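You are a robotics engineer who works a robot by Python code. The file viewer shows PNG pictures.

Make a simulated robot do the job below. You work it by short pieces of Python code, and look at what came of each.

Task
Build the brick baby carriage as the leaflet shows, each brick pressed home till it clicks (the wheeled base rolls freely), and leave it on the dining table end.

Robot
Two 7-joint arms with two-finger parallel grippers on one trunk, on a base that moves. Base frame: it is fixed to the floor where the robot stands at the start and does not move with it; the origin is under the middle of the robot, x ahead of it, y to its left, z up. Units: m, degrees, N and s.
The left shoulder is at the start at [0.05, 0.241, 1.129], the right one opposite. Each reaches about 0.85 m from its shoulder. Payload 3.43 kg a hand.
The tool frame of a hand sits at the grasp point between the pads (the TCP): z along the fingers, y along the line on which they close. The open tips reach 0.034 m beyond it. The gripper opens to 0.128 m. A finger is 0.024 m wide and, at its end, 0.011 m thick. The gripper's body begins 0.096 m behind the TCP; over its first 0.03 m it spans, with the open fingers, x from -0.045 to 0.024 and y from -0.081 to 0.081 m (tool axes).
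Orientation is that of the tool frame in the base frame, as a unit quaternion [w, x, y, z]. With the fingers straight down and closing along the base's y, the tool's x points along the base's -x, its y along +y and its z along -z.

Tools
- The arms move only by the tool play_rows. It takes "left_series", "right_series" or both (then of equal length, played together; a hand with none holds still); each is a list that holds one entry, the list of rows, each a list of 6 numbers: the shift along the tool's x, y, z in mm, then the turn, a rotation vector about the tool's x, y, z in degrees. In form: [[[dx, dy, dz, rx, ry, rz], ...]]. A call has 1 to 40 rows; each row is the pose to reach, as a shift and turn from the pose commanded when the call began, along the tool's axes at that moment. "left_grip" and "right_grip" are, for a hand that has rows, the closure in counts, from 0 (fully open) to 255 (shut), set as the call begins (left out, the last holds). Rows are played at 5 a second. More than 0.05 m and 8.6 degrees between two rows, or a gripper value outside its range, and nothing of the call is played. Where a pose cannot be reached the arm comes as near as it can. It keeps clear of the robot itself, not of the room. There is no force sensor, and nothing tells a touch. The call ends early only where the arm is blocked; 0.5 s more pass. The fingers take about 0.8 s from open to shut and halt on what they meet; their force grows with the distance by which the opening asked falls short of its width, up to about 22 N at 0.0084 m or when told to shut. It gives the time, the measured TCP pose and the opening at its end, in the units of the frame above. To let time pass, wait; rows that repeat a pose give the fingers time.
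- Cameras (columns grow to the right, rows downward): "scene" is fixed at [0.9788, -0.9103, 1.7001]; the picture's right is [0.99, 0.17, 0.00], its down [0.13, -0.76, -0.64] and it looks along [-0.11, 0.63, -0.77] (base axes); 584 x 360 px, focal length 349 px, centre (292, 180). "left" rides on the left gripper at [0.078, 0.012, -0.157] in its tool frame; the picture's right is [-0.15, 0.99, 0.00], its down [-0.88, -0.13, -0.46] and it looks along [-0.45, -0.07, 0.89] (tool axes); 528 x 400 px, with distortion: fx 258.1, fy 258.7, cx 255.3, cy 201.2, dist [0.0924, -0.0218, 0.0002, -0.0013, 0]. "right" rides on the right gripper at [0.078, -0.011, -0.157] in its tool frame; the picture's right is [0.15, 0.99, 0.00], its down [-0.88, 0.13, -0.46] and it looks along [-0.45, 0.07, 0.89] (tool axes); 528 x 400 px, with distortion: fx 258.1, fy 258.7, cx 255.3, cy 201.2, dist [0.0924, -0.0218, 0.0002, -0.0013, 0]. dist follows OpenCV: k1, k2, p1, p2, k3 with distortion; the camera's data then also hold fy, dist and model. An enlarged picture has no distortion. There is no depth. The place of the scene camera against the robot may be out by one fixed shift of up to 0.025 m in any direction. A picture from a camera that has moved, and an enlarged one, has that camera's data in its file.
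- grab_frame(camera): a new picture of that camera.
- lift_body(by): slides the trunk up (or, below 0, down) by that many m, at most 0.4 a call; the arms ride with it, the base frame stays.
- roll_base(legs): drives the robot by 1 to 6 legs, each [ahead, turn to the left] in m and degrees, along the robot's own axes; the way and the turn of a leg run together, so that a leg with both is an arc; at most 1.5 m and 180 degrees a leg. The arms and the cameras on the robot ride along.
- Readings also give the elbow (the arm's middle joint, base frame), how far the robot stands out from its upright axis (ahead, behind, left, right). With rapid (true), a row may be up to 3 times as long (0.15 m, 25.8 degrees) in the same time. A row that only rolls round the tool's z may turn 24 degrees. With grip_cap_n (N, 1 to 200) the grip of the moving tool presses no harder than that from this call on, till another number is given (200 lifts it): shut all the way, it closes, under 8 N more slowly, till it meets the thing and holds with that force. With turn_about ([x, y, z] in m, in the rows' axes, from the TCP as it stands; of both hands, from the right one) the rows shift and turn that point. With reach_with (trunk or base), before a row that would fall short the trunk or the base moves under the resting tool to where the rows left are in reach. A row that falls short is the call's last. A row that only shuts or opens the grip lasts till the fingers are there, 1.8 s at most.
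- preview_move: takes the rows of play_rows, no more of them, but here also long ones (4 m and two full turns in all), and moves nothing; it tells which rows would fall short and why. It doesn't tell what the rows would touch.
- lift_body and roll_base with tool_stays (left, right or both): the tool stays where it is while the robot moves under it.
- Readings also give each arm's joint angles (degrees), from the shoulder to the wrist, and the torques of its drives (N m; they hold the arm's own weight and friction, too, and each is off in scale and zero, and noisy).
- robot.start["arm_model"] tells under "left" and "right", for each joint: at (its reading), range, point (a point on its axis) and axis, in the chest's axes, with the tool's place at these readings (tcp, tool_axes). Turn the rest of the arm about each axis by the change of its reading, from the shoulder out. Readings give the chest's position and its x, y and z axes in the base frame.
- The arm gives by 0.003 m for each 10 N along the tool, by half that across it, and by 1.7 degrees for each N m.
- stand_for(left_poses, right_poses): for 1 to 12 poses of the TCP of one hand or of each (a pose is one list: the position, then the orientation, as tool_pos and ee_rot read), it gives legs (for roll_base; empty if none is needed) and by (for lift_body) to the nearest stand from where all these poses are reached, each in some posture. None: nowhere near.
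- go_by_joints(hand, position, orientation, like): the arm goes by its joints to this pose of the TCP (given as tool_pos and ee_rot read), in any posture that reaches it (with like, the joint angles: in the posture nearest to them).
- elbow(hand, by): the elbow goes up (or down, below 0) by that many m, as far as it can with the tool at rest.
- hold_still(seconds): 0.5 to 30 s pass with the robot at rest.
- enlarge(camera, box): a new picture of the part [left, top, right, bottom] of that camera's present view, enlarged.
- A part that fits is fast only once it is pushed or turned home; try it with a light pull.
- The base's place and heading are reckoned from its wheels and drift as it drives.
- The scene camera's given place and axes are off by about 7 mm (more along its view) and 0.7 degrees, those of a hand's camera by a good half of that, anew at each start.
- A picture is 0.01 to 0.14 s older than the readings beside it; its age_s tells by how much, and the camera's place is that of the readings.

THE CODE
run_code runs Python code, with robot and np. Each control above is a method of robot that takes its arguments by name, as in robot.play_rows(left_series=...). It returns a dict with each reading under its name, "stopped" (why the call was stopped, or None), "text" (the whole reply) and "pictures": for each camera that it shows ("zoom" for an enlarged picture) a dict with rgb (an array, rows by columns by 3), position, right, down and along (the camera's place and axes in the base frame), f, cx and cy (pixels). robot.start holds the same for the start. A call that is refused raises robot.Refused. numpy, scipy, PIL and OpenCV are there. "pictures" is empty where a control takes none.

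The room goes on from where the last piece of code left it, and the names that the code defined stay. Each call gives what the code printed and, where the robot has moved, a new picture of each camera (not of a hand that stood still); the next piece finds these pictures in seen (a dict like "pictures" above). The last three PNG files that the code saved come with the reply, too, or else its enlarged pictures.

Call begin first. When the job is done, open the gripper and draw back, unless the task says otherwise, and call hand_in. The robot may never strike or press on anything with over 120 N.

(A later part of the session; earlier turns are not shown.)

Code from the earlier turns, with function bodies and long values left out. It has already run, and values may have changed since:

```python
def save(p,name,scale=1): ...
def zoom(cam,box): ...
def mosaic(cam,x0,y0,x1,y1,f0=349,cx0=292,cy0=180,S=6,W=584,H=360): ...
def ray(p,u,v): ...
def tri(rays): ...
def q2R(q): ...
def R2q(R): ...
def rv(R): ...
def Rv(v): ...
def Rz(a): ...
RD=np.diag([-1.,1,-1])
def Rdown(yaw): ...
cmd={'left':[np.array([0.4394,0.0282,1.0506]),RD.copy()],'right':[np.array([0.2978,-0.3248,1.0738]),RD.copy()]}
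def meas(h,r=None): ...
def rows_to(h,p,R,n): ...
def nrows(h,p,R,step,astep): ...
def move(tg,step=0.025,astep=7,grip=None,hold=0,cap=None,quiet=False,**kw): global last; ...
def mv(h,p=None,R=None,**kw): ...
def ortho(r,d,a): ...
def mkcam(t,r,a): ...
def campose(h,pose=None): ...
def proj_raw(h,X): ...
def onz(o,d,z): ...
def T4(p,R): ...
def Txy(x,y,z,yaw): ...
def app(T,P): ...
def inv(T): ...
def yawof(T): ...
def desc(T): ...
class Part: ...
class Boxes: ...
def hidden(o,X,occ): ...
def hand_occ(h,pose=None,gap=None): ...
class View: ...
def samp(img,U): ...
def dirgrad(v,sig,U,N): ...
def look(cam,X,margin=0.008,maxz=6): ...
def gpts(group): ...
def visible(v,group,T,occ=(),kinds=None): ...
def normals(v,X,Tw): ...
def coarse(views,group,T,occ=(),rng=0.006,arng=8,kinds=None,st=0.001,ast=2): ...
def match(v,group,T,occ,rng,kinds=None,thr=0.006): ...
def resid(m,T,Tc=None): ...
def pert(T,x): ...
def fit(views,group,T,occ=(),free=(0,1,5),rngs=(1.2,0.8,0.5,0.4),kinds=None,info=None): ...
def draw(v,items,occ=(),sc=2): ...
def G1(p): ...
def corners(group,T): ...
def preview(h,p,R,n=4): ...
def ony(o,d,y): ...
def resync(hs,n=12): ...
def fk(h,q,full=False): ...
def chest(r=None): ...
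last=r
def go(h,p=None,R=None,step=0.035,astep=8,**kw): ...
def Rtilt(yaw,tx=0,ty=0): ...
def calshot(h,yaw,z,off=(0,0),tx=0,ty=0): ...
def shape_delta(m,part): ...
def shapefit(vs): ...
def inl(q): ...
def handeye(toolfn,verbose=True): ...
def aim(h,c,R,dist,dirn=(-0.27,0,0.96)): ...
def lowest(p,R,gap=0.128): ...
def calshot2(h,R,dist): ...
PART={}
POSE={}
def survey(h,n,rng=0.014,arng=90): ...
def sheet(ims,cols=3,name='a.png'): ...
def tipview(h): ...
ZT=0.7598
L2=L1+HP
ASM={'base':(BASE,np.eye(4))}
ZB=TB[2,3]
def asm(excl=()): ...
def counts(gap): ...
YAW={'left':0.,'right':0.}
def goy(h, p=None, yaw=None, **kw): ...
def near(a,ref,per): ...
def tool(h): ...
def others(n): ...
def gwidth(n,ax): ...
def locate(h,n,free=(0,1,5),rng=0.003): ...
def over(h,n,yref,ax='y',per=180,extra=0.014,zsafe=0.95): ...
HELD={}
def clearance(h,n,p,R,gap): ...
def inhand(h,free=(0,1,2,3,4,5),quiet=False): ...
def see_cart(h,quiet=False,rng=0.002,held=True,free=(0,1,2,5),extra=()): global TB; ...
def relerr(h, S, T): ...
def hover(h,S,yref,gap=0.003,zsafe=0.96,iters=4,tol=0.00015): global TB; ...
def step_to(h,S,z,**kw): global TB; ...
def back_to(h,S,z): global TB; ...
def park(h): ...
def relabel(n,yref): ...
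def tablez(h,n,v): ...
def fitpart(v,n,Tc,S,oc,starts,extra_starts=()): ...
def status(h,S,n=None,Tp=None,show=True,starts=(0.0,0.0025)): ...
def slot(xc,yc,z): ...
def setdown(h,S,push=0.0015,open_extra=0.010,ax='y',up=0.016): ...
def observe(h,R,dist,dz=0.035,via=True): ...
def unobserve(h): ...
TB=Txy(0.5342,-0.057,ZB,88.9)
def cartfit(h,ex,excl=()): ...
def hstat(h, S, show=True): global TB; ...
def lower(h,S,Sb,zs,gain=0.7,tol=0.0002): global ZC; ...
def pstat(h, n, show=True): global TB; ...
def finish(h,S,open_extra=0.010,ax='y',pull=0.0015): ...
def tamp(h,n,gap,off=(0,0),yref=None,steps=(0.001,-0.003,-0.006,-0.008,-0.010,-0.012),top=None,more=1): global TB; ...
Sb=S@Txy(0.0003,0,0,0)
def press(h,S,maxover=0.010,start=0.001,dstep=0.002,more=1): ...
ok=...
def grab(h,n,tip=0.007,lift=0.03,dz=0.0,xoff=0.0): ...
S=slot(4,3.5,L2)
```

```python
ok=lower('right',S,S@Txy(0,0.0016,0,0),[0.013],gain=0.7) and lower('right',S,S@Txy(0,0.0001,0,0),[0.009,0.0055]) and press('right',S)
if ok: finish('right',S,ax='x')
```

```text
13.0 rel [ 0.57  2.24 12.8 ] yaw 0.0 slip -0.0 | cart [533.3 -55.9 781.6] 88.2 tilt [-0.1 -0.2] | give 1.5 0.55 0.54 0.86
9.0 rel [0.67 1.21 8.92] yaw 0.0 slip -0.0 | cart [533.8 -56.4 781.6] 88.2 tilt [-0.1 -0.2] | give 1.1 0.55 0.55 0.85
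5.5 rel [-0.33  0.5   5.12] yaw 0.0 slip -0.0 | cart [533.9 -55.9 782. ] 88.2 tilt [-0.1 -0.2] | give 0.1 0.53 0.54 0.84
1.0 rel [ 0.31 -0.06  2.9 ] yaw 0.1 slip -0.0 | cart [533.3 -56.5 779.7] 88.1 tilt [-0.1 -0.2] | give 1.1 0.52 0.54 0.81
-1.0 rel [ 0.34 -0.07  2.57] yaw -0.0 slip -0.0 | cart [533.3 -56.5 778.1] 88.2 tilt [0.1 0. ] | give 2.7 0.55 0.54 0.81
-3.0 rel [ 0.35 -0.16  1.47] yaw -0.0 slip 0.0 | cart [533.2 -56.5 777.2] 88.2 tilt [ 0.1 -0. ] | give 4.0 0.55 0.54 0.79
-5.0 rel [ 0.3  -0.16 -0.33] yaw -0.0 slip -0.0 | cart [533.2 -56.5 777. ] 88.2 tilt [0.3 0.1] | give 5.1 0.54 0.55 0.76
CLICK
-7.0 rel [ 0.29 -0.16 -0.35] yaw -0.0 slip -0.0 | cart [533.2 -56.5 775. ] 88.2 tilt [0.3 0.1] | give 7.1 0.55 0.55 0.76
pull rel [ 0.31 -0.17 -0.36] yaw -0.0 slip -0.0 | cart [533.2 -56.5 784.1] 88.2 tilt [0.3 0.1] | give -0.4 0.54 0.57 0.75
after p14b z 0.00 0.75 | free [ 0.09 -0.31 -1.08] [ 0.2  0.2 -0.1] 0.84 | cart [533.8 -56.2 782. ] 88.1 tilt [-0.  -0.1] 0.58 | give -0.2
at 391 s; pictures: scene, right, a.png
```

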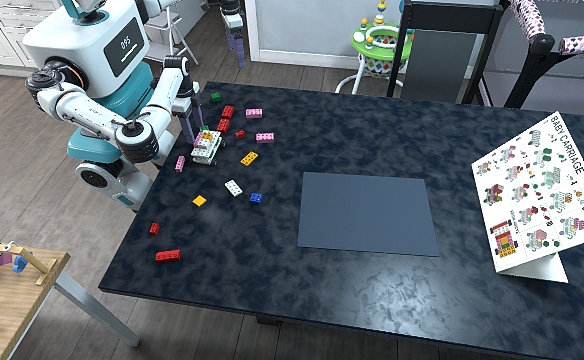

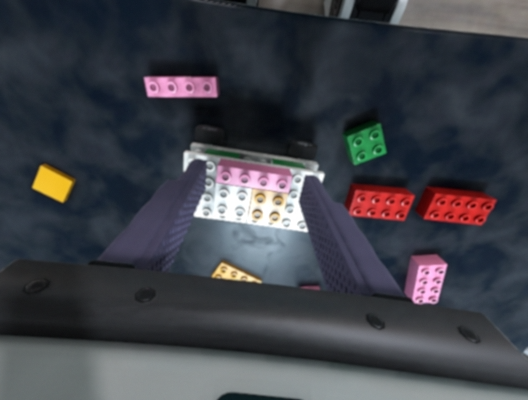

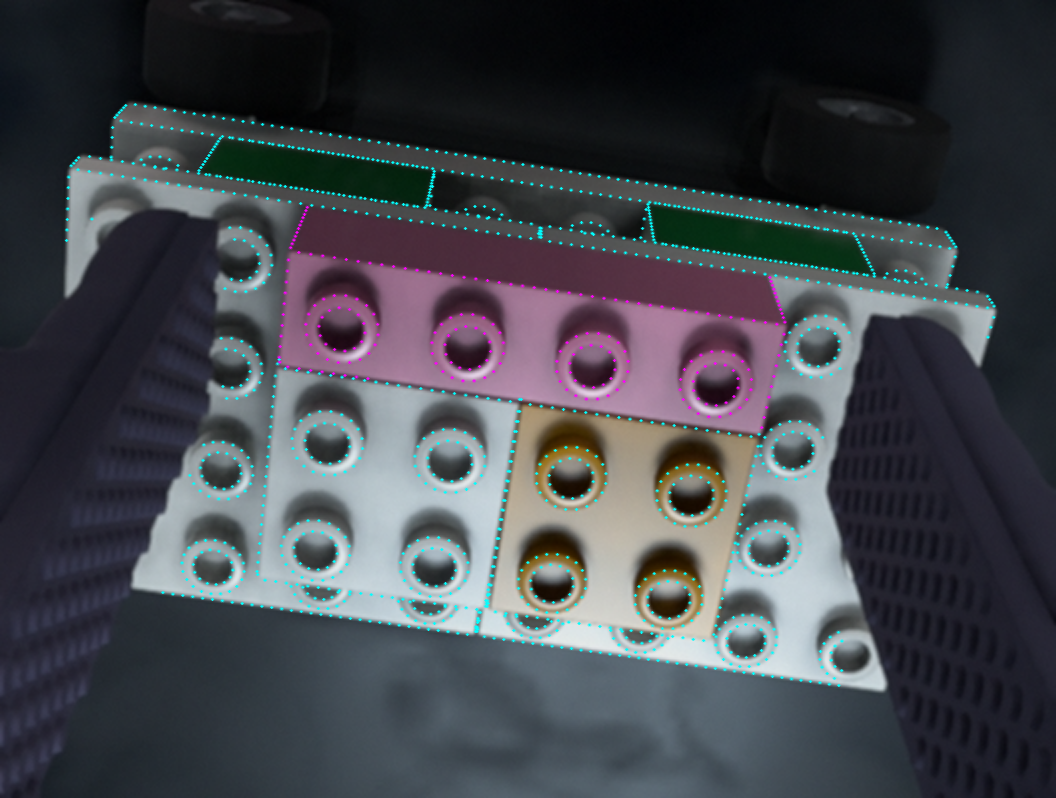

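```python
v=over('right','p14a',5,ax='x');grab('right','p14a',xoff=0.005)
S=slot(4,0.5,L2);hover('right',S@Txy(0,-0.0016,0,0),0,gap=0.022,iters=2,tol=0.0005)
```

```text
locate p14a p [ 450.18 -129.18  759.8 ] yaw -81.83 tilt [0. 0.] inl 0.85 of 307, mad 0.066
locate p14a p [ 450.18 -129.09  759.8 ] yaw -81.99 tilt [0. 0.] inl 0.84 of 307, mad 0.072
tool [ 0.4502 -0.1292  0.8249] 8.172856378011005 gap 0.0777 [71.3, 40.9, -92.3, 136.7, -110.2, 90.4, -92.1]
finger clearance (np.float64(0.01865503203771162), 'cart')
gap 0.0627 expected in hand [ 5.  0. 41.]
in hand 4dof [ 5.06  0.37 41.73] rot [ 0.    0.   -0.23] inl 0.87 of 267, mad 0.053
in hand 6dof [ 5.06  0.35 41.63] rot [ 0.04 -0.12 -0.23] inl 0.86 of 267, mad 0.056
cart p [533.43 -56.79 782.19] yaw 88.00 tilt [0. 0.] inl 0.70 of 2126, mad 0.104
cart p [533.3  -56.49 782.41] yaw 87.86 tilt [0. 0.] inl 0.66 of 1958, mad 0.117
  err mm [-0.23 -0.15 25.69] yaw 0.14
[80.9, 24.7, -85.5, 109.8, -97.6, 93.5, -93.5]
at 403 s; pictures: scene, right, b.png, a.png
```

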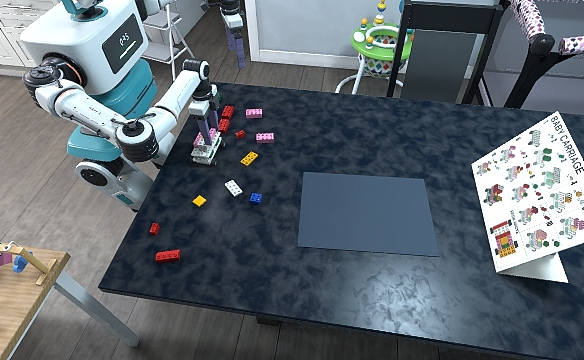

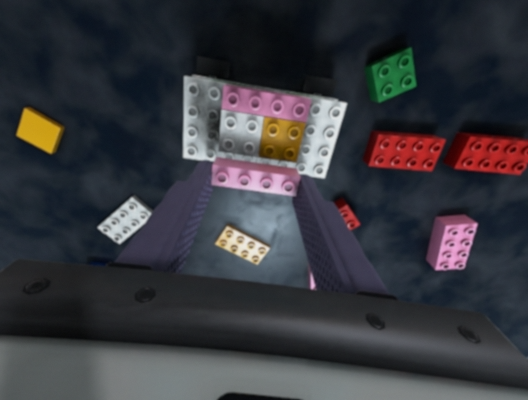

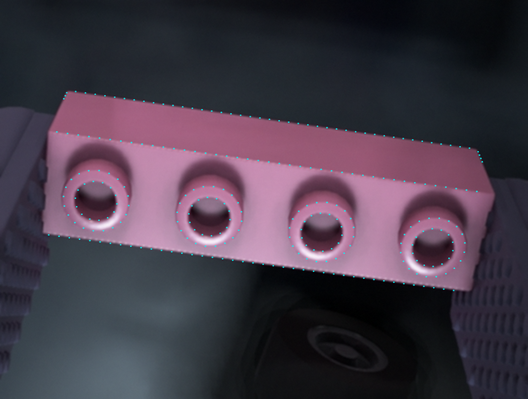

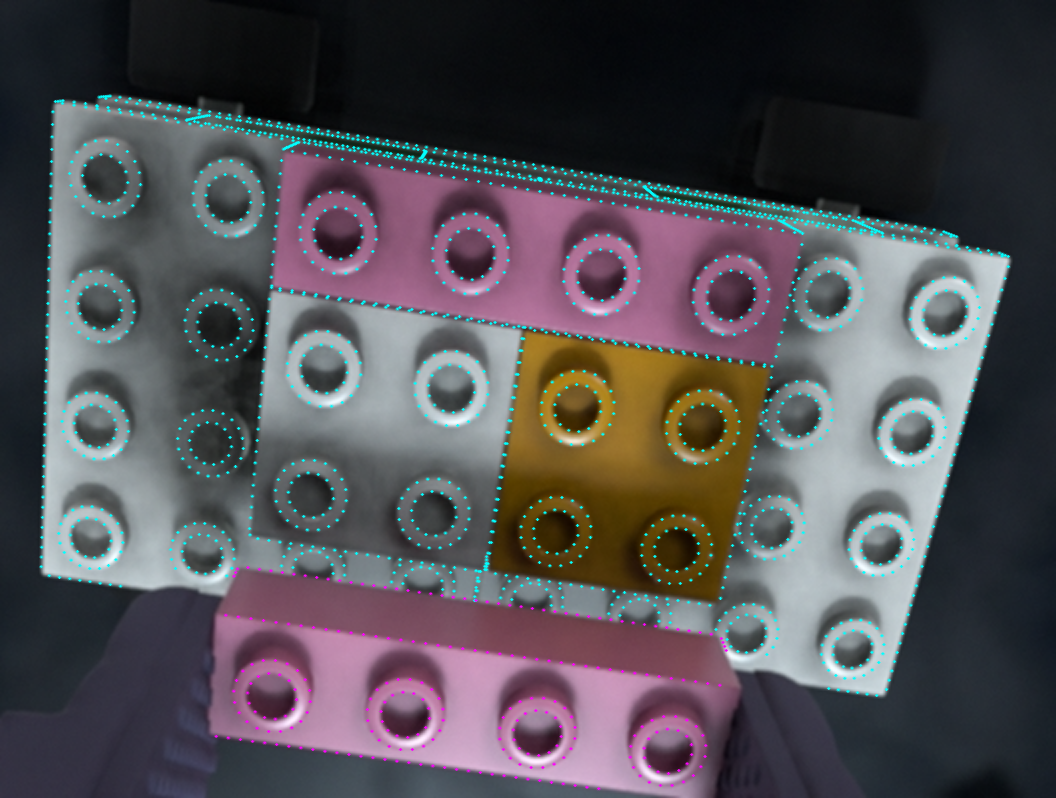

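```python
ok=lower('right',S,S@Txy(0,-0.0016,0,0),[0.013],gain=0.7) and lower('right',S,S@Txy(0,-0.0001,0,0),[0.009,0.0055]) and press('right',S)
if ok: finish('right',S,ax='x')
```

```text
13.0 rel [-0.16 -1.91 12.98] yaw 0.1 slip 0.1 | cart [533.1 -56.4 782.5] 87.9 tilt [ 0.1 -0.1] | give -0.5 0.66 0.67 0.85
9.0 rel [-0.24 -0.83  9.11] yaw 0.1 slip 0.1 | cart [533.  -56.3 782.4] 87.9 tilt [-0.  -0.1] | give -0.7 0.67 0.66 0.84
5.5 rel [-0.3  -0.69  5.3 ] yaw 0.1 slip 0.0 | cart [532.6 -56.1 782.7] 87.9 tilt [-0.  -0.1] | give -1.7 0.64 0.65 0.86
1.0 rel [ 0.11 -0.41  2.48] yaw 0.1 slip -0.0 | cart [532.9 -56.5 780.9] 87.9 tilt [-0.  -0.1] | give 1.4 0.66 0.65 0.86
-1.0 rel [ 0.09 -0.41  2.11] yaw 0.1 slip -0.0 | cart [532.9 -56.5 779.3] 87.9 tilt [ 0. -0.] | give 4.2 0.64 0.63 0.84
-3.0 rel [ 0.09 -0.41  1.74] yaw 0.1 slip -0.0 | cart [532.9 -56.5 777.7] 87.9 tilt [ 0.1 -0. ] | give 5.8 0.64 0.65 0.83
-5.0 rel [ 0.1  -0.42  0.08] yaw 0.1 slip -0.0 | cart [532.8 -56.5 777.4] 87.9 tilt [ 0.1 -0. ] | give 4.2 0.66 0.67 0.86
CLICK
-7.0 rel [ 0.09 -0.44 -1.04] yaw 0.1 slip -0.1 | cart [532.8 -56.5 776.4] 87.9 tilt [0. 0.] | give 6.4 0.64 0.65 0.72
pull rel [ 0.09 -0.44 -1.02] yaw 0.1 slip -0.1 | cart [532.8 -56.5 784.1] 87.9 tilt [0. 0.] | give 0.5 0.65 0.66 0.73
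after p14a z -0.15 0.72 | free [-0.06  0.26 -0.39] [ 1.1  0.3 -0.1] 0.79 | cart [532.3 -56.5 781.5] 87.8 tilt [0.1 0. ] 0.67 | give 1.6
at 416 s; pictures: scene, right, a.png
```

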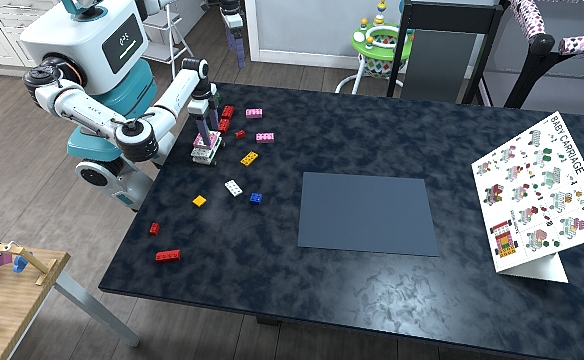

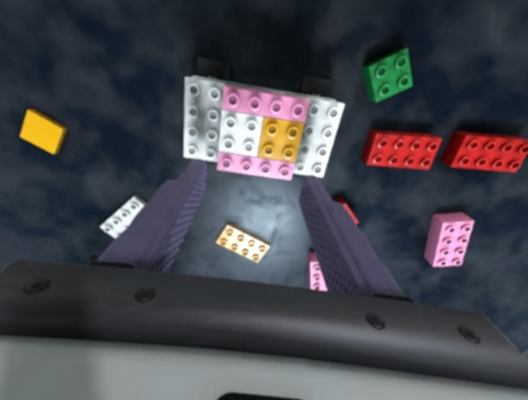

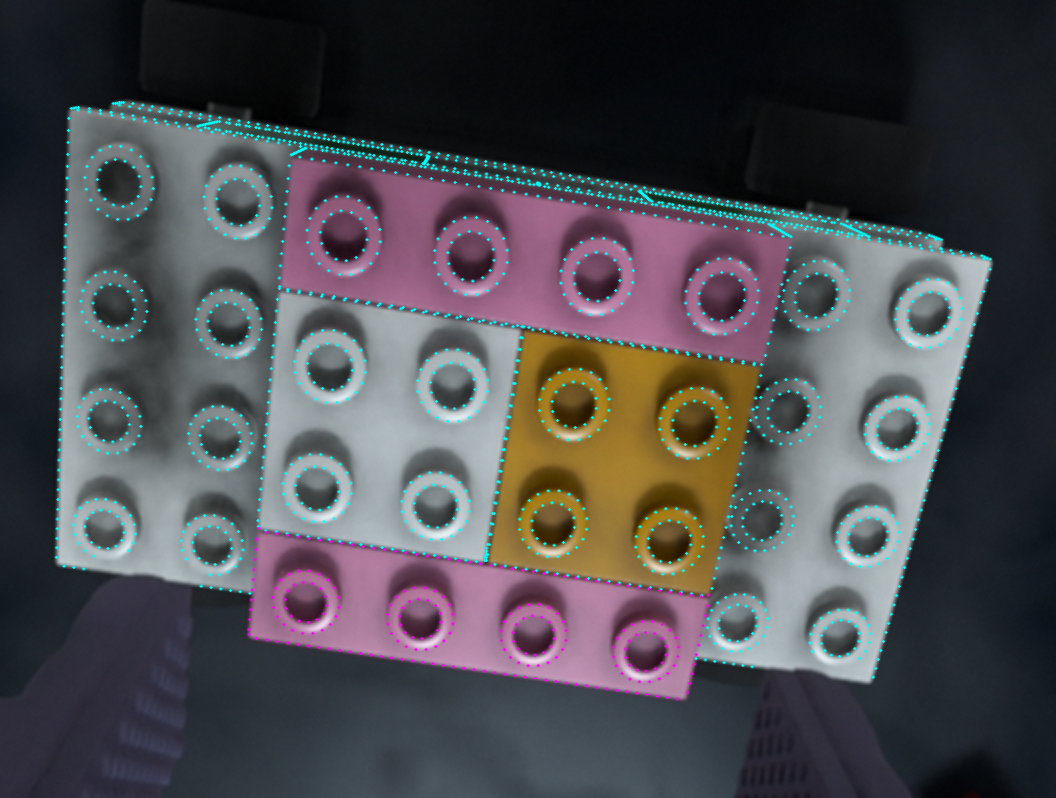

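```python
def press(h,S,maxover=0.012,start=0.001,dstep=0.002,minover=0.007):
    zprev=None;z0=None
    for d in np.arange(start,-maxover-1e-6,-dstep):
        mv(h,[*cmd[h][0][:2],ZC+d],step=0.001,hold=2,quiet=True);pm,_=meas(h);TB[2,3]=ZB-(pm[2]-cmd[h][0][2])
        print('%.1f'%(d*1000),end=' ');s=hstat(h,S);z=s['e'][2]
        if s['q']<0.45 or abs(s['slip'])>0.0012 or np.abs(s['e'][:2]).max()>0.0012 or np.abs(s['tilt']).max()>2 or (z>0.0042 and d<0): print('ODD');return False
        if z0 is None: z0=z
        if z0-z>0.0023 and z<0.0009 and zprev-z<0.00025 and d<=-minover+1e-6: print('HOME travel %.1f'%((z0-z)*1000));return True
        zprev=z
    print('END travel %.1f'%((z0-z)*1000));return z0-z>0.002
s=tamp('right','p14a',0.038,off=(0,-0.003),steps=(-0.001,-0.006,-0.010))
s=tamp('right','p14b',0.038,off=(0,0.003),steps=(-0.001,-0.006,-0.010))
park('right')
v=over('left','p24a',100);grab('left','p24a')
S=slot(7,2,L2);hover('left',S@Txy(0.0016,0,0,0),90,gap=0.022,iters=2,tol=0.0005)
```

```text
p14a z 0.21 0.76 | free [-1.86  1.72  2.54] [ 2.   4.5 -2. ] 0.81 | cart [532.9 -56.7 782.1] 87.8 tilt [ 0.1 -0.1] 0.68 | give -0.5
-1.0 p14a z 0.16 0.77 | free [-2.19  1.37  1.74] [ 1.7  5.3 -2.3] 0.75 | cart [532.4 -56.3 781. ] 87.8 tilt [ 0.1 -0. ] 0.66 | give 0.5
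      tips above home top 0.10
-6.0 p14a z -0.31 0.69 | free [-2.71  2.36  3.73] [ 2.3  6.4 -2.5] 0.77 | cart [532.4 -56.3 776.1] 87.8 tilt [0.3 0. ] 0.68 | give 6.5
      tips above home top 0.01
-10.0 p14a z -0.44 0.70 | free [-2.96  2.29  3.44] [ 2.4  7.1 -2.8] 0.77 | cart [532.4 -56.3 772.2] 87.8 tilt [0.3 0.1] 0.68 | give 10.4
      tips above home top -0.07
after p14a z -0.04 0.74 | free [-0.07  0.24 -0.35] [ 1.   0.3 -0.2] 0.78 | cart [532.4 -56.5 782. ] 87.7 tilt [ 0.1 -0. ] 0.69 | give -0.4
p14b z 0.14 0.81 | free [ 0.1  -0.51  1.06] [-1.8  0.1 -0.1] 0.73 | cart [532.8 -56.8 780.7] 87.8 tilt [-0.2 -0.3] 0.59 | give 0.7
-1.0 p14b z 0.07 0.82 | free [ 0.51 -0.9   0.55] [-2.4 -0.9  0.4] 0.78 | cart [532.8 -56.4 779.2] 87.8 tilt [-0.2 -0.3] 0.58 | give 3.4
      tips above home top 0.51
-6.0 p14b z 0.15 0.78 | free [ 0.36 -0.97  0.44] [-2.4 -0.5  0.2] 0.87 | cart [532.7 -56.4 774.2] 87.8 tilt [-0.1 -0.3] 0.59 | give 8.3
      tips above home top 0.46
-10.0 p14b z 0.65 0.79 | free [-1.56  0.53  1.67] [ 0.4  4.3 -1.5] 0.85 | cart [532.7 -56.4 770.3] 87.8 tilt [ 0.  -0.2] 0.62 | give 12.0
      tips above home top 0.37
after p14b z 0.21 0.72 | free [ 0.09 -0.8   0.65] [-2.3  0.1  0. ] 0.84 | cart [532.9 -56.  781.9] 87.8 tilt [-0.3 -0.2] 0.59 | give -1.4
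locate p24a p [648.45 188.04 759.8 ] yaw -77.06 tilt [0. 0.] inl 0.95 of 465, mad 0.066
locate p24a p [648.11 188.41 759.8 ] yaw -77.14 tilt [0. 0.] inl 0.94 of 465, mad 0.070
tool [0.6485 0.188  0.8249] 102.94290449861128 gap 0.0781 [71.7, 40.3, -81.9, 97.5, -104.3, 87.9, -20.6]
finger clearance (np.float64(0.039765117894490984), 'r24b')
gap 0.0625 expected in hand [ 0.  0. 41.]
in hand 4dof [ 1.27  0.02 40.21] rot [0.   0.   0.05] inl 0.98 of 426, mad 0.054
in hand 6dof [ 1.23  0.06 40.11] rot [-0.11 -0.24  0.01] inl 0.99 of 426, mad 0.043
cart p [532.36 -55.78 782.69] yaw 87.72 tilt [0. 0.] inl 0.76 of 1484, mad 0.105
cart p [532.29 -56.64 781.61] yaw 87.73 tilt [0. 0.] inl 0.74 of 1399, mad 0.107
  err mm [ 0.86 -0.04 26.98] yaw -0.00
cart p [531.96 -56.55 781.98] yaw 87.72 tilt [0. 0.] inl 0.77 of 1394, mad 0.108
  err mm [-0.08 -0.33 25.54] yaw 0.01
[81.0, 13.8, -87.5, 107.2, -98.1, 92.8, 0.9]
at 452 s; pictures: scene, right, left, b.png, a.png
```

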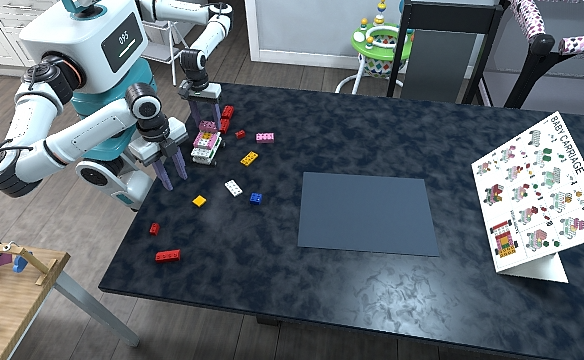

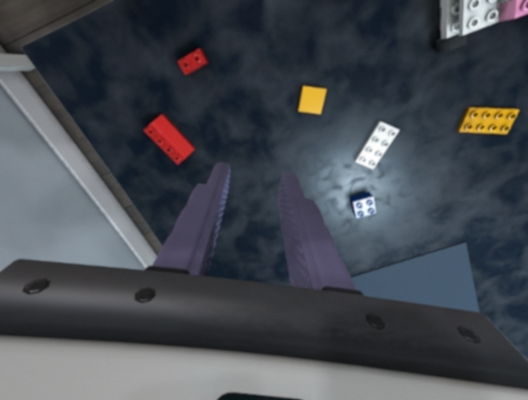

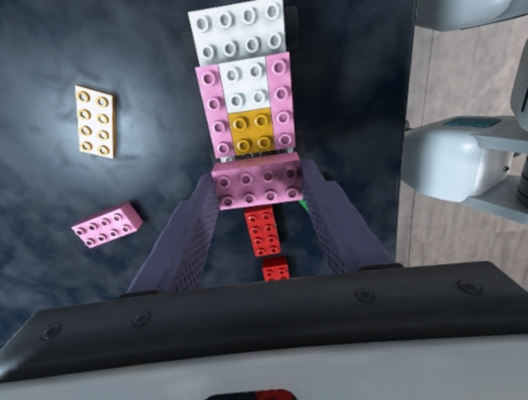

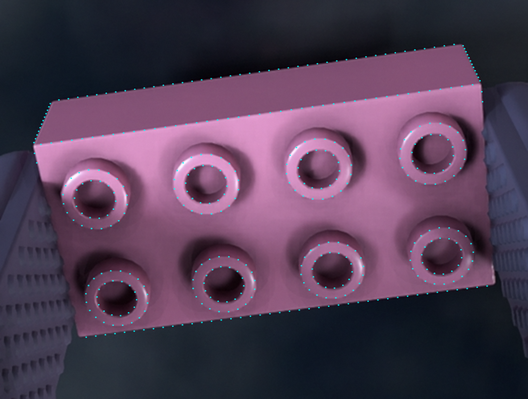

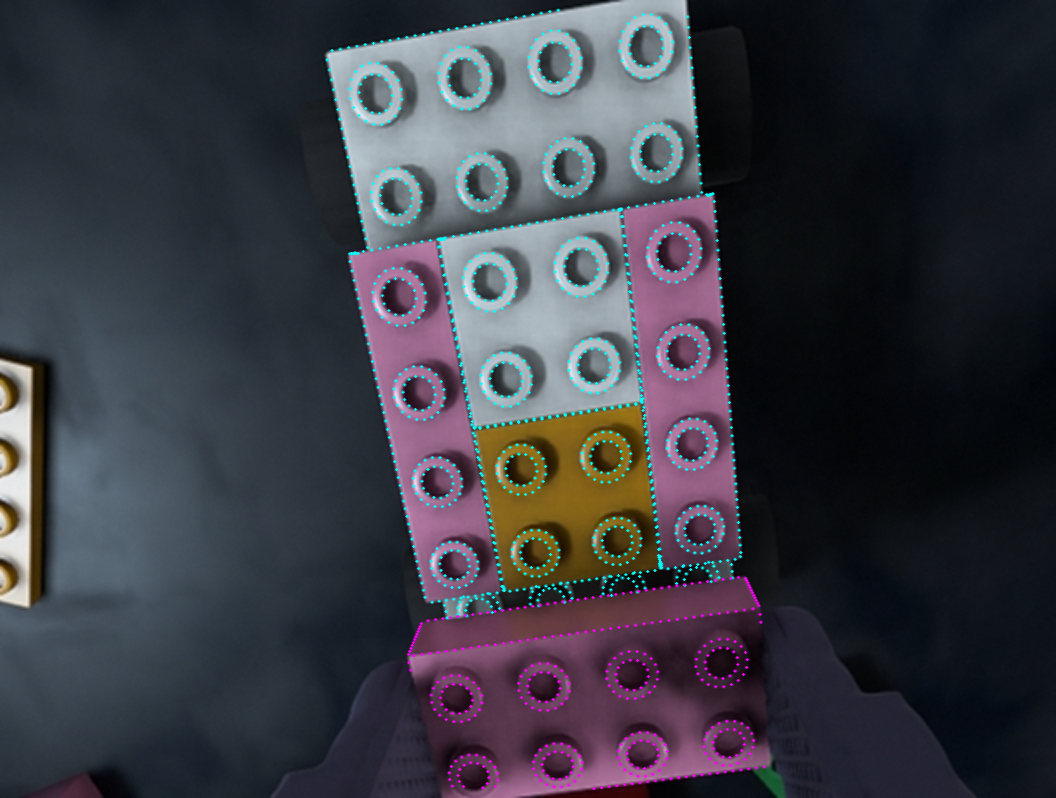

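```python
ok=lower('left',S,S@Txy(0.0016,0,0,0),[0.013],gain=0.7) and lower('left',S,S@Txy(0.0002,0,0,0),[0.009,0.0055]) and press('left',S,maxover=0.013,minover=0.011)
if ok: finish('left',S)
```

```text
13.0 rel [ 0.96  0.27 13.19] yaw 0.0 slip -0.0 | cart [532.4 -56.  781.8] 87.7 tilt [-0.1 -0.3] | give 1.6 0.79 0.79 0.89
9.0 rel [0.94 0.27 9.19] yaw -0.0 slip -0.0 | cart [532.5 -56.5 781.6] 87.7 tilt [-0.1 -0.3] | give 0.5 0.79 0.79 0.88
5.5 rel [ 0.13 -0.04  5.26] yaw 0.0 slip -0.0 | cart [532.4 -56.2 781.8] 87.7 tilt [-0.1 -0.3] | give 0.3 0.79 0.79 0.88
1.0 rel [ 0.15 -0.94  4.15] yaw -0.0 slip -0.0 | cart [531.5 -56.2 778.4] 87.8 tilt [-0.2 -0.3] | give 3.9 0.79 0.81 0.88
-1.0 rel [ 0.26 -0.11  3.26] yaw 0.0 slip -0.0 | cart [532.3 -56.3 777.3] 87.7 tilt [-0.1 -0.4] | give 5.1 0.77 0.80 0.89
-3.0 rel [ 0.25 -0.09  3.32] yaw 0.0 slip -0.0 | cart [532.4 -56.3 775.2] 87.7 tilt [ 0.1 -0.5] | give 7.1 0.77 0.79 0.88
-5.0 rel [ 0.27 -0.07  3.32] yaw 0.0 slip -0.0 | cart [532.4 -56.4 773.2] 87.7 tilt [ 0.1 -0.6] | give 8.3 0.75 0.78 0.89
-7.0 rel [ 0.34 -0.07  1.49] yaw 0.0 slip -0.0 | cart [532.3 -56.4 773.1] 87.7 tilt [ 0.2 -0.7] | give 9.6 0.73 0.77 0.89
-9.0 rel [ 0.29 -0.03  0.51] yaw 0.0 slip -0.0 | cart [532.4 -56.4 772.1] 87.7 tilt [ 0.2 -0.6] | give 10.1 0.73 0.76 0.90
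-11.0 rel [ 0.29 -0.03  0.5 ] yaw 0.0 slip -0.0 | cart [532.4 -56.4 770.1] 87.7 tilt [ 0.2 -0.6] | give 12.1 0.73 0.77 0.90
HOME travel 3.7
pull rel [ 0.28 -0.04  0.41] yaw 0.0 slip -0.0 | cart [532.4 -56.4 784.2] 87.7 tilt [ 0.1 -0.5] | give 0.1 0.74 0.76 0.90
after p24a z 0.90 0.96 | free [-0.06 -0.05  0.4 ] [-0.   0.7  0. ] 0.95 | cart [532.8 -56.  781.3] 87.6 tilt [-0.  -0.4] 0.80 | give 1.3
at 468 s; pictures: scene, left, a.png
```

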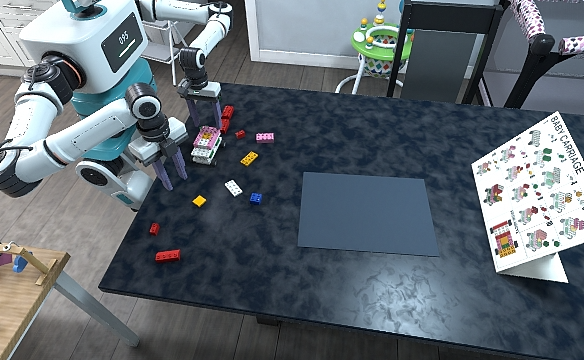

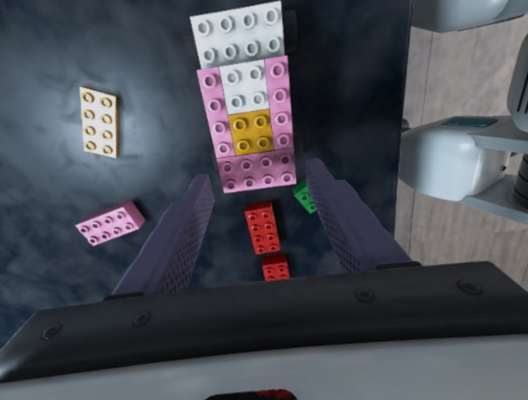

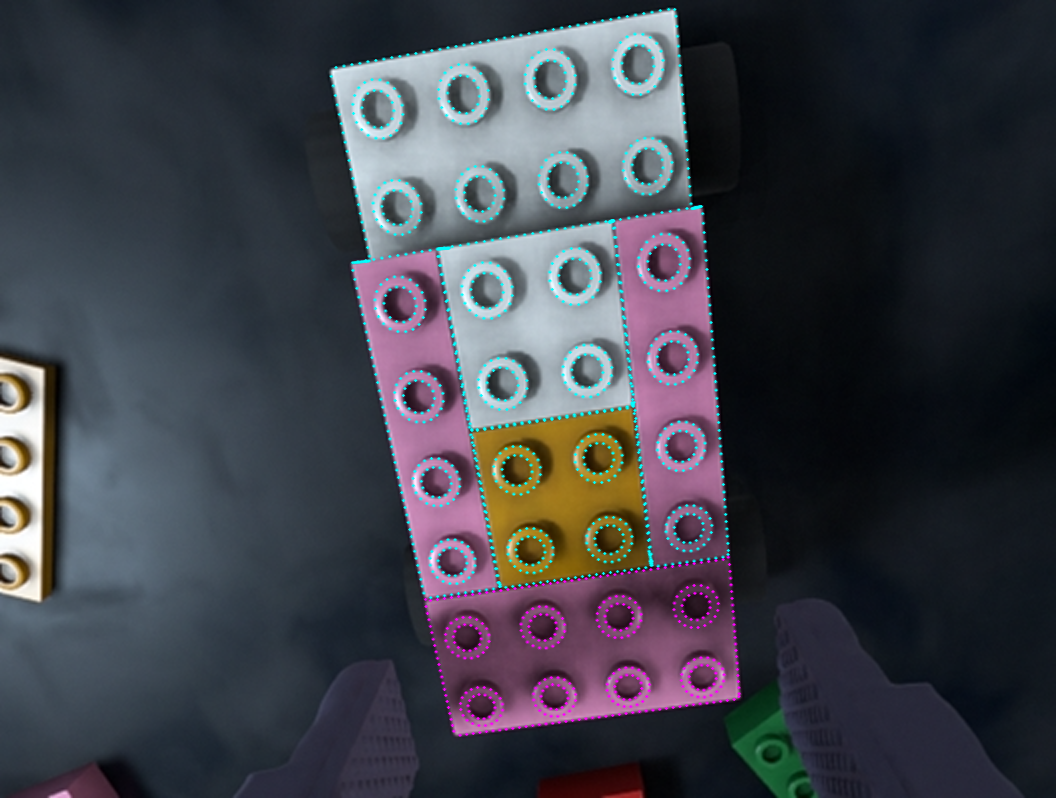

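```python
s=tamp('left','p24a',0.038,off=(-0.003,0),steps=(-0.001,-0.006,-0.010,-0.014))
v=over('left','p24b',100);grab('left','p24b')
S=slot(1,2,L2);hover('left',S@Txy(-0.0016,0,0,0),90,gap=0.022,iters=2,tol=0.0005)
```

```text
p24a z 0.88 0.90 | free [-0.03 -0.1   0.23] [-0.2  0.7 -0.1] 0.94 | cart [532.6 -56.5 781.3] 87.4 tilt [-0.  -0.3] 0.79 | give 0.6
-1.0 p24a z 1.00 0.91 | free [-0.05 -0.17  0.5 ] [-0.2  0.6 -0.1] 0.93 | cart [532.2 -56.4 779.7] 87.4 tilt [ 0.1 -0.5] 0.77 | give 2.4
      tips above home top 0.52
-6.0 p24a z 1.10 0.93 | free [-0.06 -0.06  0.67] [-0.   0.6 -0. ] 0.95 | cart [532.2 -56.4 774.6] 87.3 tilt [ 0.1 -0.5] 0.77 | give 7.3
      tips above home top 0.64
-10.0 p24a z 0.81 0.93 | free [-0.06 -0.17  0.49] [-0.2  0.5 -0.1] 0.93 | cart [532.2 -56.3 770.8] 87.4 tilt [ 0.1 -0.5] 0.77 | give 10.0
      tips above home top 0.45
-14.0 p24a z 0.08 0.90 | free [-0.13 -0.12 -0.01] [-0.2  0.5  0.1] 0.90 | cart [532.2 -56.3 767.4] 87.3 tilt [ 0.1 -0.3] 0.79 | give 15.7
      tips above home top -0.14
after p24a z 0.13 0.94 | free [-0.13 -0.15  0.25] [-0.1  0.2 -0.1] 0.97 | cart [532.1 -56.6 781.3] 87.4 tilt [ 0.1 -0.5] 0.76 | give 0.8
locate p24b p [725.32  51.   759.8 ] yaw -77.86 tilt [0. 0.] inl 0.77 of 465, mad 0.084
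locate p24b p [724.23  50.28 759.8 ] yaw -78.08 tilt [0. 0.] inl 0.91 of 465, mad 0.072
tool [0.7253 0.051  0.8249] 102.13775237856669 gap 0.0775 [78.1, 10.5, -87.9, 63.3, -100.4, 84.9, -24.7]
finger clearance (np.float64(0.030030085169281493), 'r12a')
gap 0.0626 expected in hand [ 0.  0. 41.]
in hand 4dof [-0.09  0.05 40.63] rot [ 0.   0.  -0.2] inl 0.97 of 424, mad 0.043
in hand 6dof [-0.1   0.05 40.58] rot [ 0.01 -0.08 -0.2 ] inl 0.97 of 424, mad 0.041
cart p [532.11 -56.7  783.77] yaw 87.74 tilt [0. 0.] inl 0.62 of 1383, mad 0.143
cart p [532.35 -56.59 783.48] yaw 87.68 tilt [0. 0.] inl 0.64 of 1220, mad 0.136
  err mm [-0.12  0.18 26.19] yaw 0.06
[83.2, -4.8, -89.5, 89.7, -96.7, 91.1, 1.9]
at 492 s; pictures: scene, left, b.png, a.png
```

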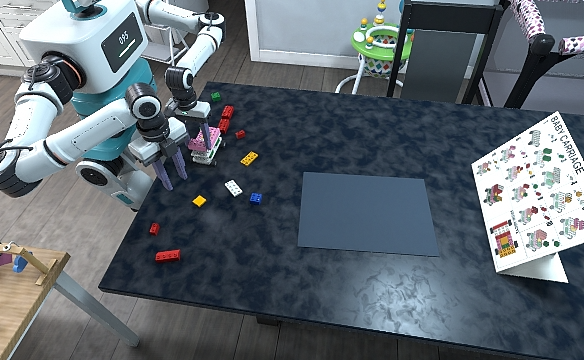

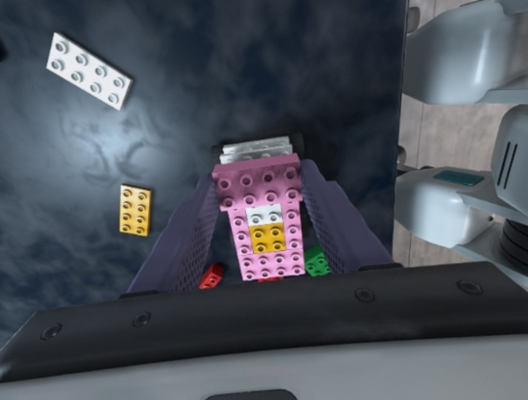

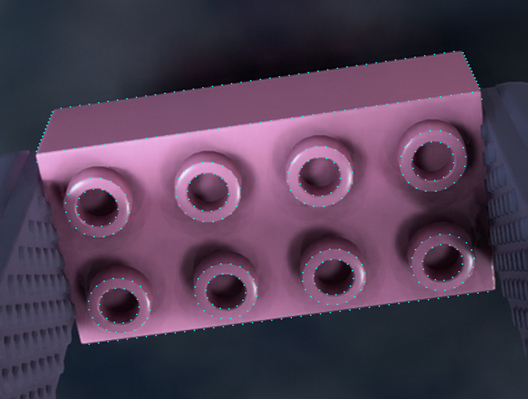

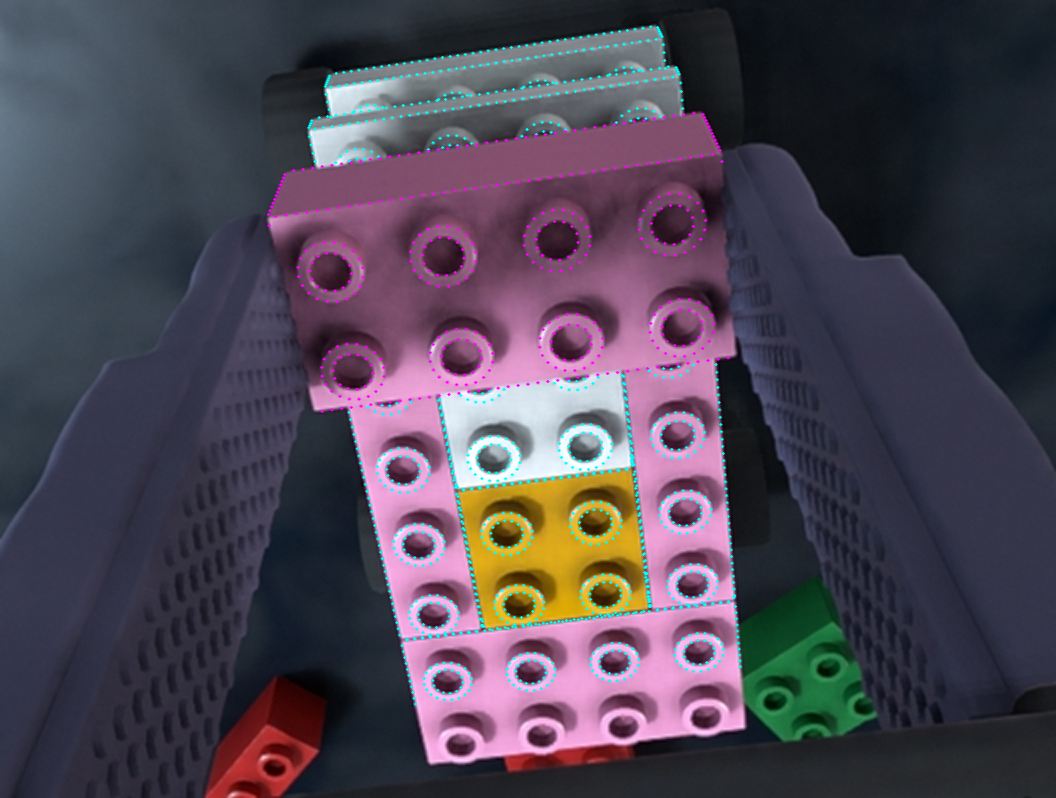

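```python
def wrench(h,tau0):
    q=last[h+'_joint angles'];T,P,A=fk(h,q,True)
    J=np.array([np.r_[np.cross(a,T[:3,3]-p),a] for p,a in zip(P,A)])
    return np.linalg.lstsq(J[:,:3],np.array(last[h+'_joint torques'])-tau0,rcond=None)[0]
def tamp(h,n,gap,off=(0,0),yref=None,steps=(-0.001,-0.008,-0.012,-0.015,-0.018),top=None):
    global TB
    S=ASM[n][1];P=PART[n];top=(P.H+(0 if P.kind=='tile' else 0.0042)) if top is None else top
    yaw=near(yawof(TB),YAW[h] if yref is None else yref,90)
    def tgt(dz): return app(TB,S[:3,3]+[off[0],off[1],top+dz+0.034])
    goy(h,[*cmd[h][0][:2],max(cmd[h][0][2],tgt(0.012)[2])])
    goy(h,tgt(0.012),yaw,grip=counts(gap),hold=3);tau0=np.array(last[h+'_joint torques'])
    v,TB,q,T6,q6=cartfit(h,[(P,TB@S)],[n]);p=tgt(0);out=[]
    for d in steps:
        mv(h,p+[0,0,d],step=0.0015,hold=2,quiet=True);pm,_=meas(h);TB[2,3]=ZB-(pm[2]-cmd[h][0][2])
        v,TB,q,T6,q6=cartfit(h,[(P,TB@S)],[n]);tilt=rv(Rz(-yawof(T6))@T6[:3,:3])[:2]
        ht=cmd[h][0][2]-0.034-(TB@S)[2,3]-top;ht6=cmd[h][0][2]-0.034-(T6@S)[2,3]-top;out.append(ht)
        print('  %s %.0f: tips %.2f (%.2f) give %.1f F %s tilt %s xy %s %s'%(n,d*1000,ht*1000,ht6*1000,(pm-cmd[h][0])[2]*1000,np.round(wrench(h,tau0)),np.round(tilt,1),np.round(TB[:2,3]*1000,1),q[4:8]))
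        if np.abs(tilt).max()>2.2: print('TILT');break
    mv(h,p+[0,0,0.003],step=0.002,quiet=True);mv(h,p+[0,0,0.03],step=0.01,hold=1,quiet=True);TB[2,3]=ZB
    print('after',end=' ');return pstat(h,n)
ok=lower('left',S,S@Txy(-0.0016,0,0,0),[0.013],gain=0.7) and lower('left',S,S@Txy(-0.0002,0,0,0),[0.009,0.0055]) and press('left',S,maxover=0.013,minover=0.011)
if ok:
    finish('left',S);s=tamp('left','p24b',0.038,off=(0.003,0))
```

```text
13.0 rel [-1.71  0.53 13.8 ] yaw 0.1 slip 0.0 | cart [532.7 -56.6 782.7] 87.7 tilt [ 0.1 -0. ] | give -1.4 0.65 0.64 0.84
9.0 rel [-0.68  0.13  9.36] yaw 0.1 slip 0.0 | cart [532.7 -56.6 782.4] 87.7 tilt [ 0.1 -0.1] | give 0.9 0.66 0.66 0.84
5.5 rel [-0.56 -0.62  4.77] yaw 0.1 slip 0.0 | cart [531.9 -56.3 783.1] 87.7 tilt [0.1 0. ] | give -1.3 0.67 0.66 0.80
1.0 rel [-0.7  -0.41  4.  ] yaw 0.1 slip 0.0 | cart [532.1 -56.2 779.4] 87.7 tilt [0.1 0.1] | give 3.5 0.69 0.69 0.78
-1.0 rel [-0.69 -0.42  4.  ] yaw 0.1 slip 0.0 | cart [532.1 -56.2 777.4] 87.7 tilt [0.1 0.1] | give 5.5 0.70 0.71 0.79
-3.0 rel [-0.7  -0.41  4.01] yaw 0.1 slip 0.0 | cart [532.1 -56.2 775.4] 87.7 tilt [0.1 0.1] | give 7.5 0.68 0.70 0.80
-5.0 rel [-0.8  -0.42  3.66] yaw 0.1 slip -0.0 | cart [532.1 -56.1 773.7] 87.7 tilt [0.1 0. ] | give 8.7 0.69 0.70 0.85
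-7.0 rel [-0.91 -0.45  3.53] yaw 0.1 slip -0.0 | cart [532.2 -56.  771.8] 87.6 tilt [ 0.2 -0.2] | give 10.5 0.69 0.70 0.84
-9.0 rel [-0.98 -0.45  3.47] yaw 0.2 slip 0.2 | cart [532.2 -55.9 770.1] 87.5 tilt [ 0.4 -0.5] | give 12.3 0.65 0.69 0.82
-11.0 rel [-0.99 -0.43  3.41] yaw 0.1 slip 0.9 | cart [532.2 -55.9 768.9] 87.7 tilt [ 0.2 -0.5] | give 14.3 0.63 0.70 0.87
-13.0 rel [-0.99 -0.43  3.42] yaw 0.2 slip 1.1 | cart [532.2 -55.9 767. ] 87.6 tilt [ 0.3 -0.5] | give 16.2 0.61 0.68 0.84
END travel 0.6
at 504 s; pictures: scene, left, a.png
```

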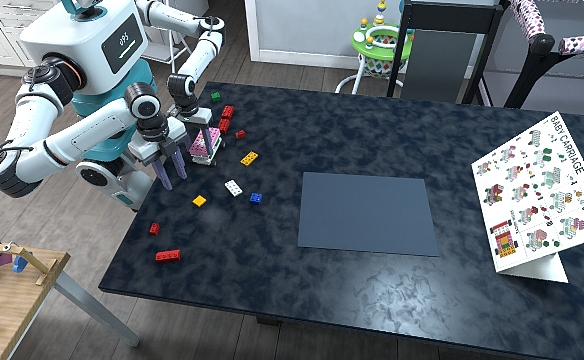

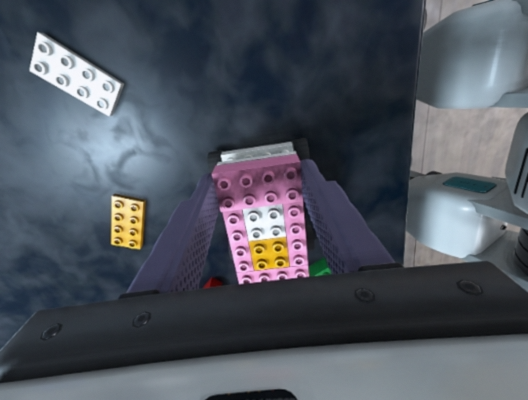

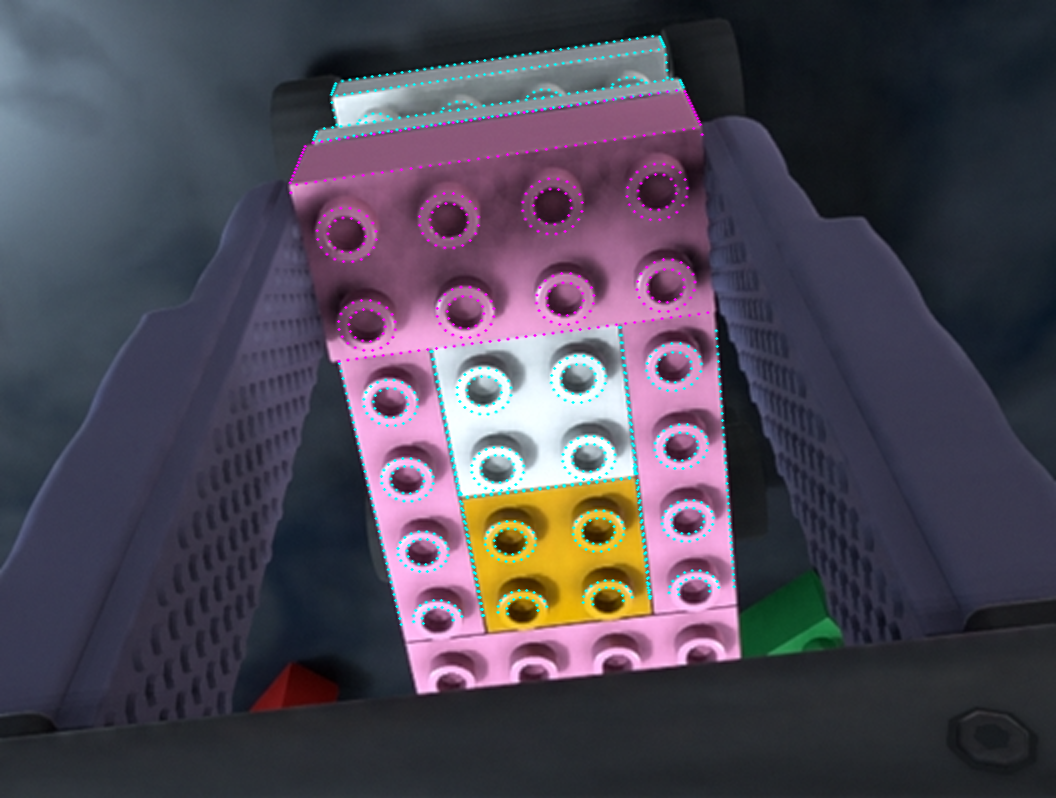

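```python
mv('left',[*cmd['left'][0][:2],ZC+0.004],step=0.002,hold=2,quiet=True);TB[2,3]=ZB;s=hstat('left',S)
mv('left',[*cmd['left'][0][:2],ZC+0.008],step=0.002,hold=2,quiet=True);TB[2,3]=ZB;s=hstat('left',S)
v,Ta,T6=inhand('left');save(draw(v,[(G1(PART['p24b']),T6)]),'b.png')
```

```text
rel [-1.16 -0.39  4.97] yaw 0.1 slip 1.1 | cart [532.2 -55.7 782.5] 87.7 tilt [0. 0.] | give 0.2 0.71 0.72 0.84
rel [-1.3  -0.31  8.66] yaw 0.1 slip 1.1 | cart [532.3 -55.6 782.8] 87.7 tilt [ 0.1 -0.1] | give -0.2 0.65 0.65 0.85
in hand 4dof [-0.05 -0.01 39.42] rot [0.   0.   0.23] inl 0.77 of 424, mad 0.077
in hand 6dof [-0.42  0.09 39.39] rot [-0.27 -1.1   0.07] inl 0.87 of 424, mad 0.050
at 507 s; pictures: scene, left, a.png, b.png
```

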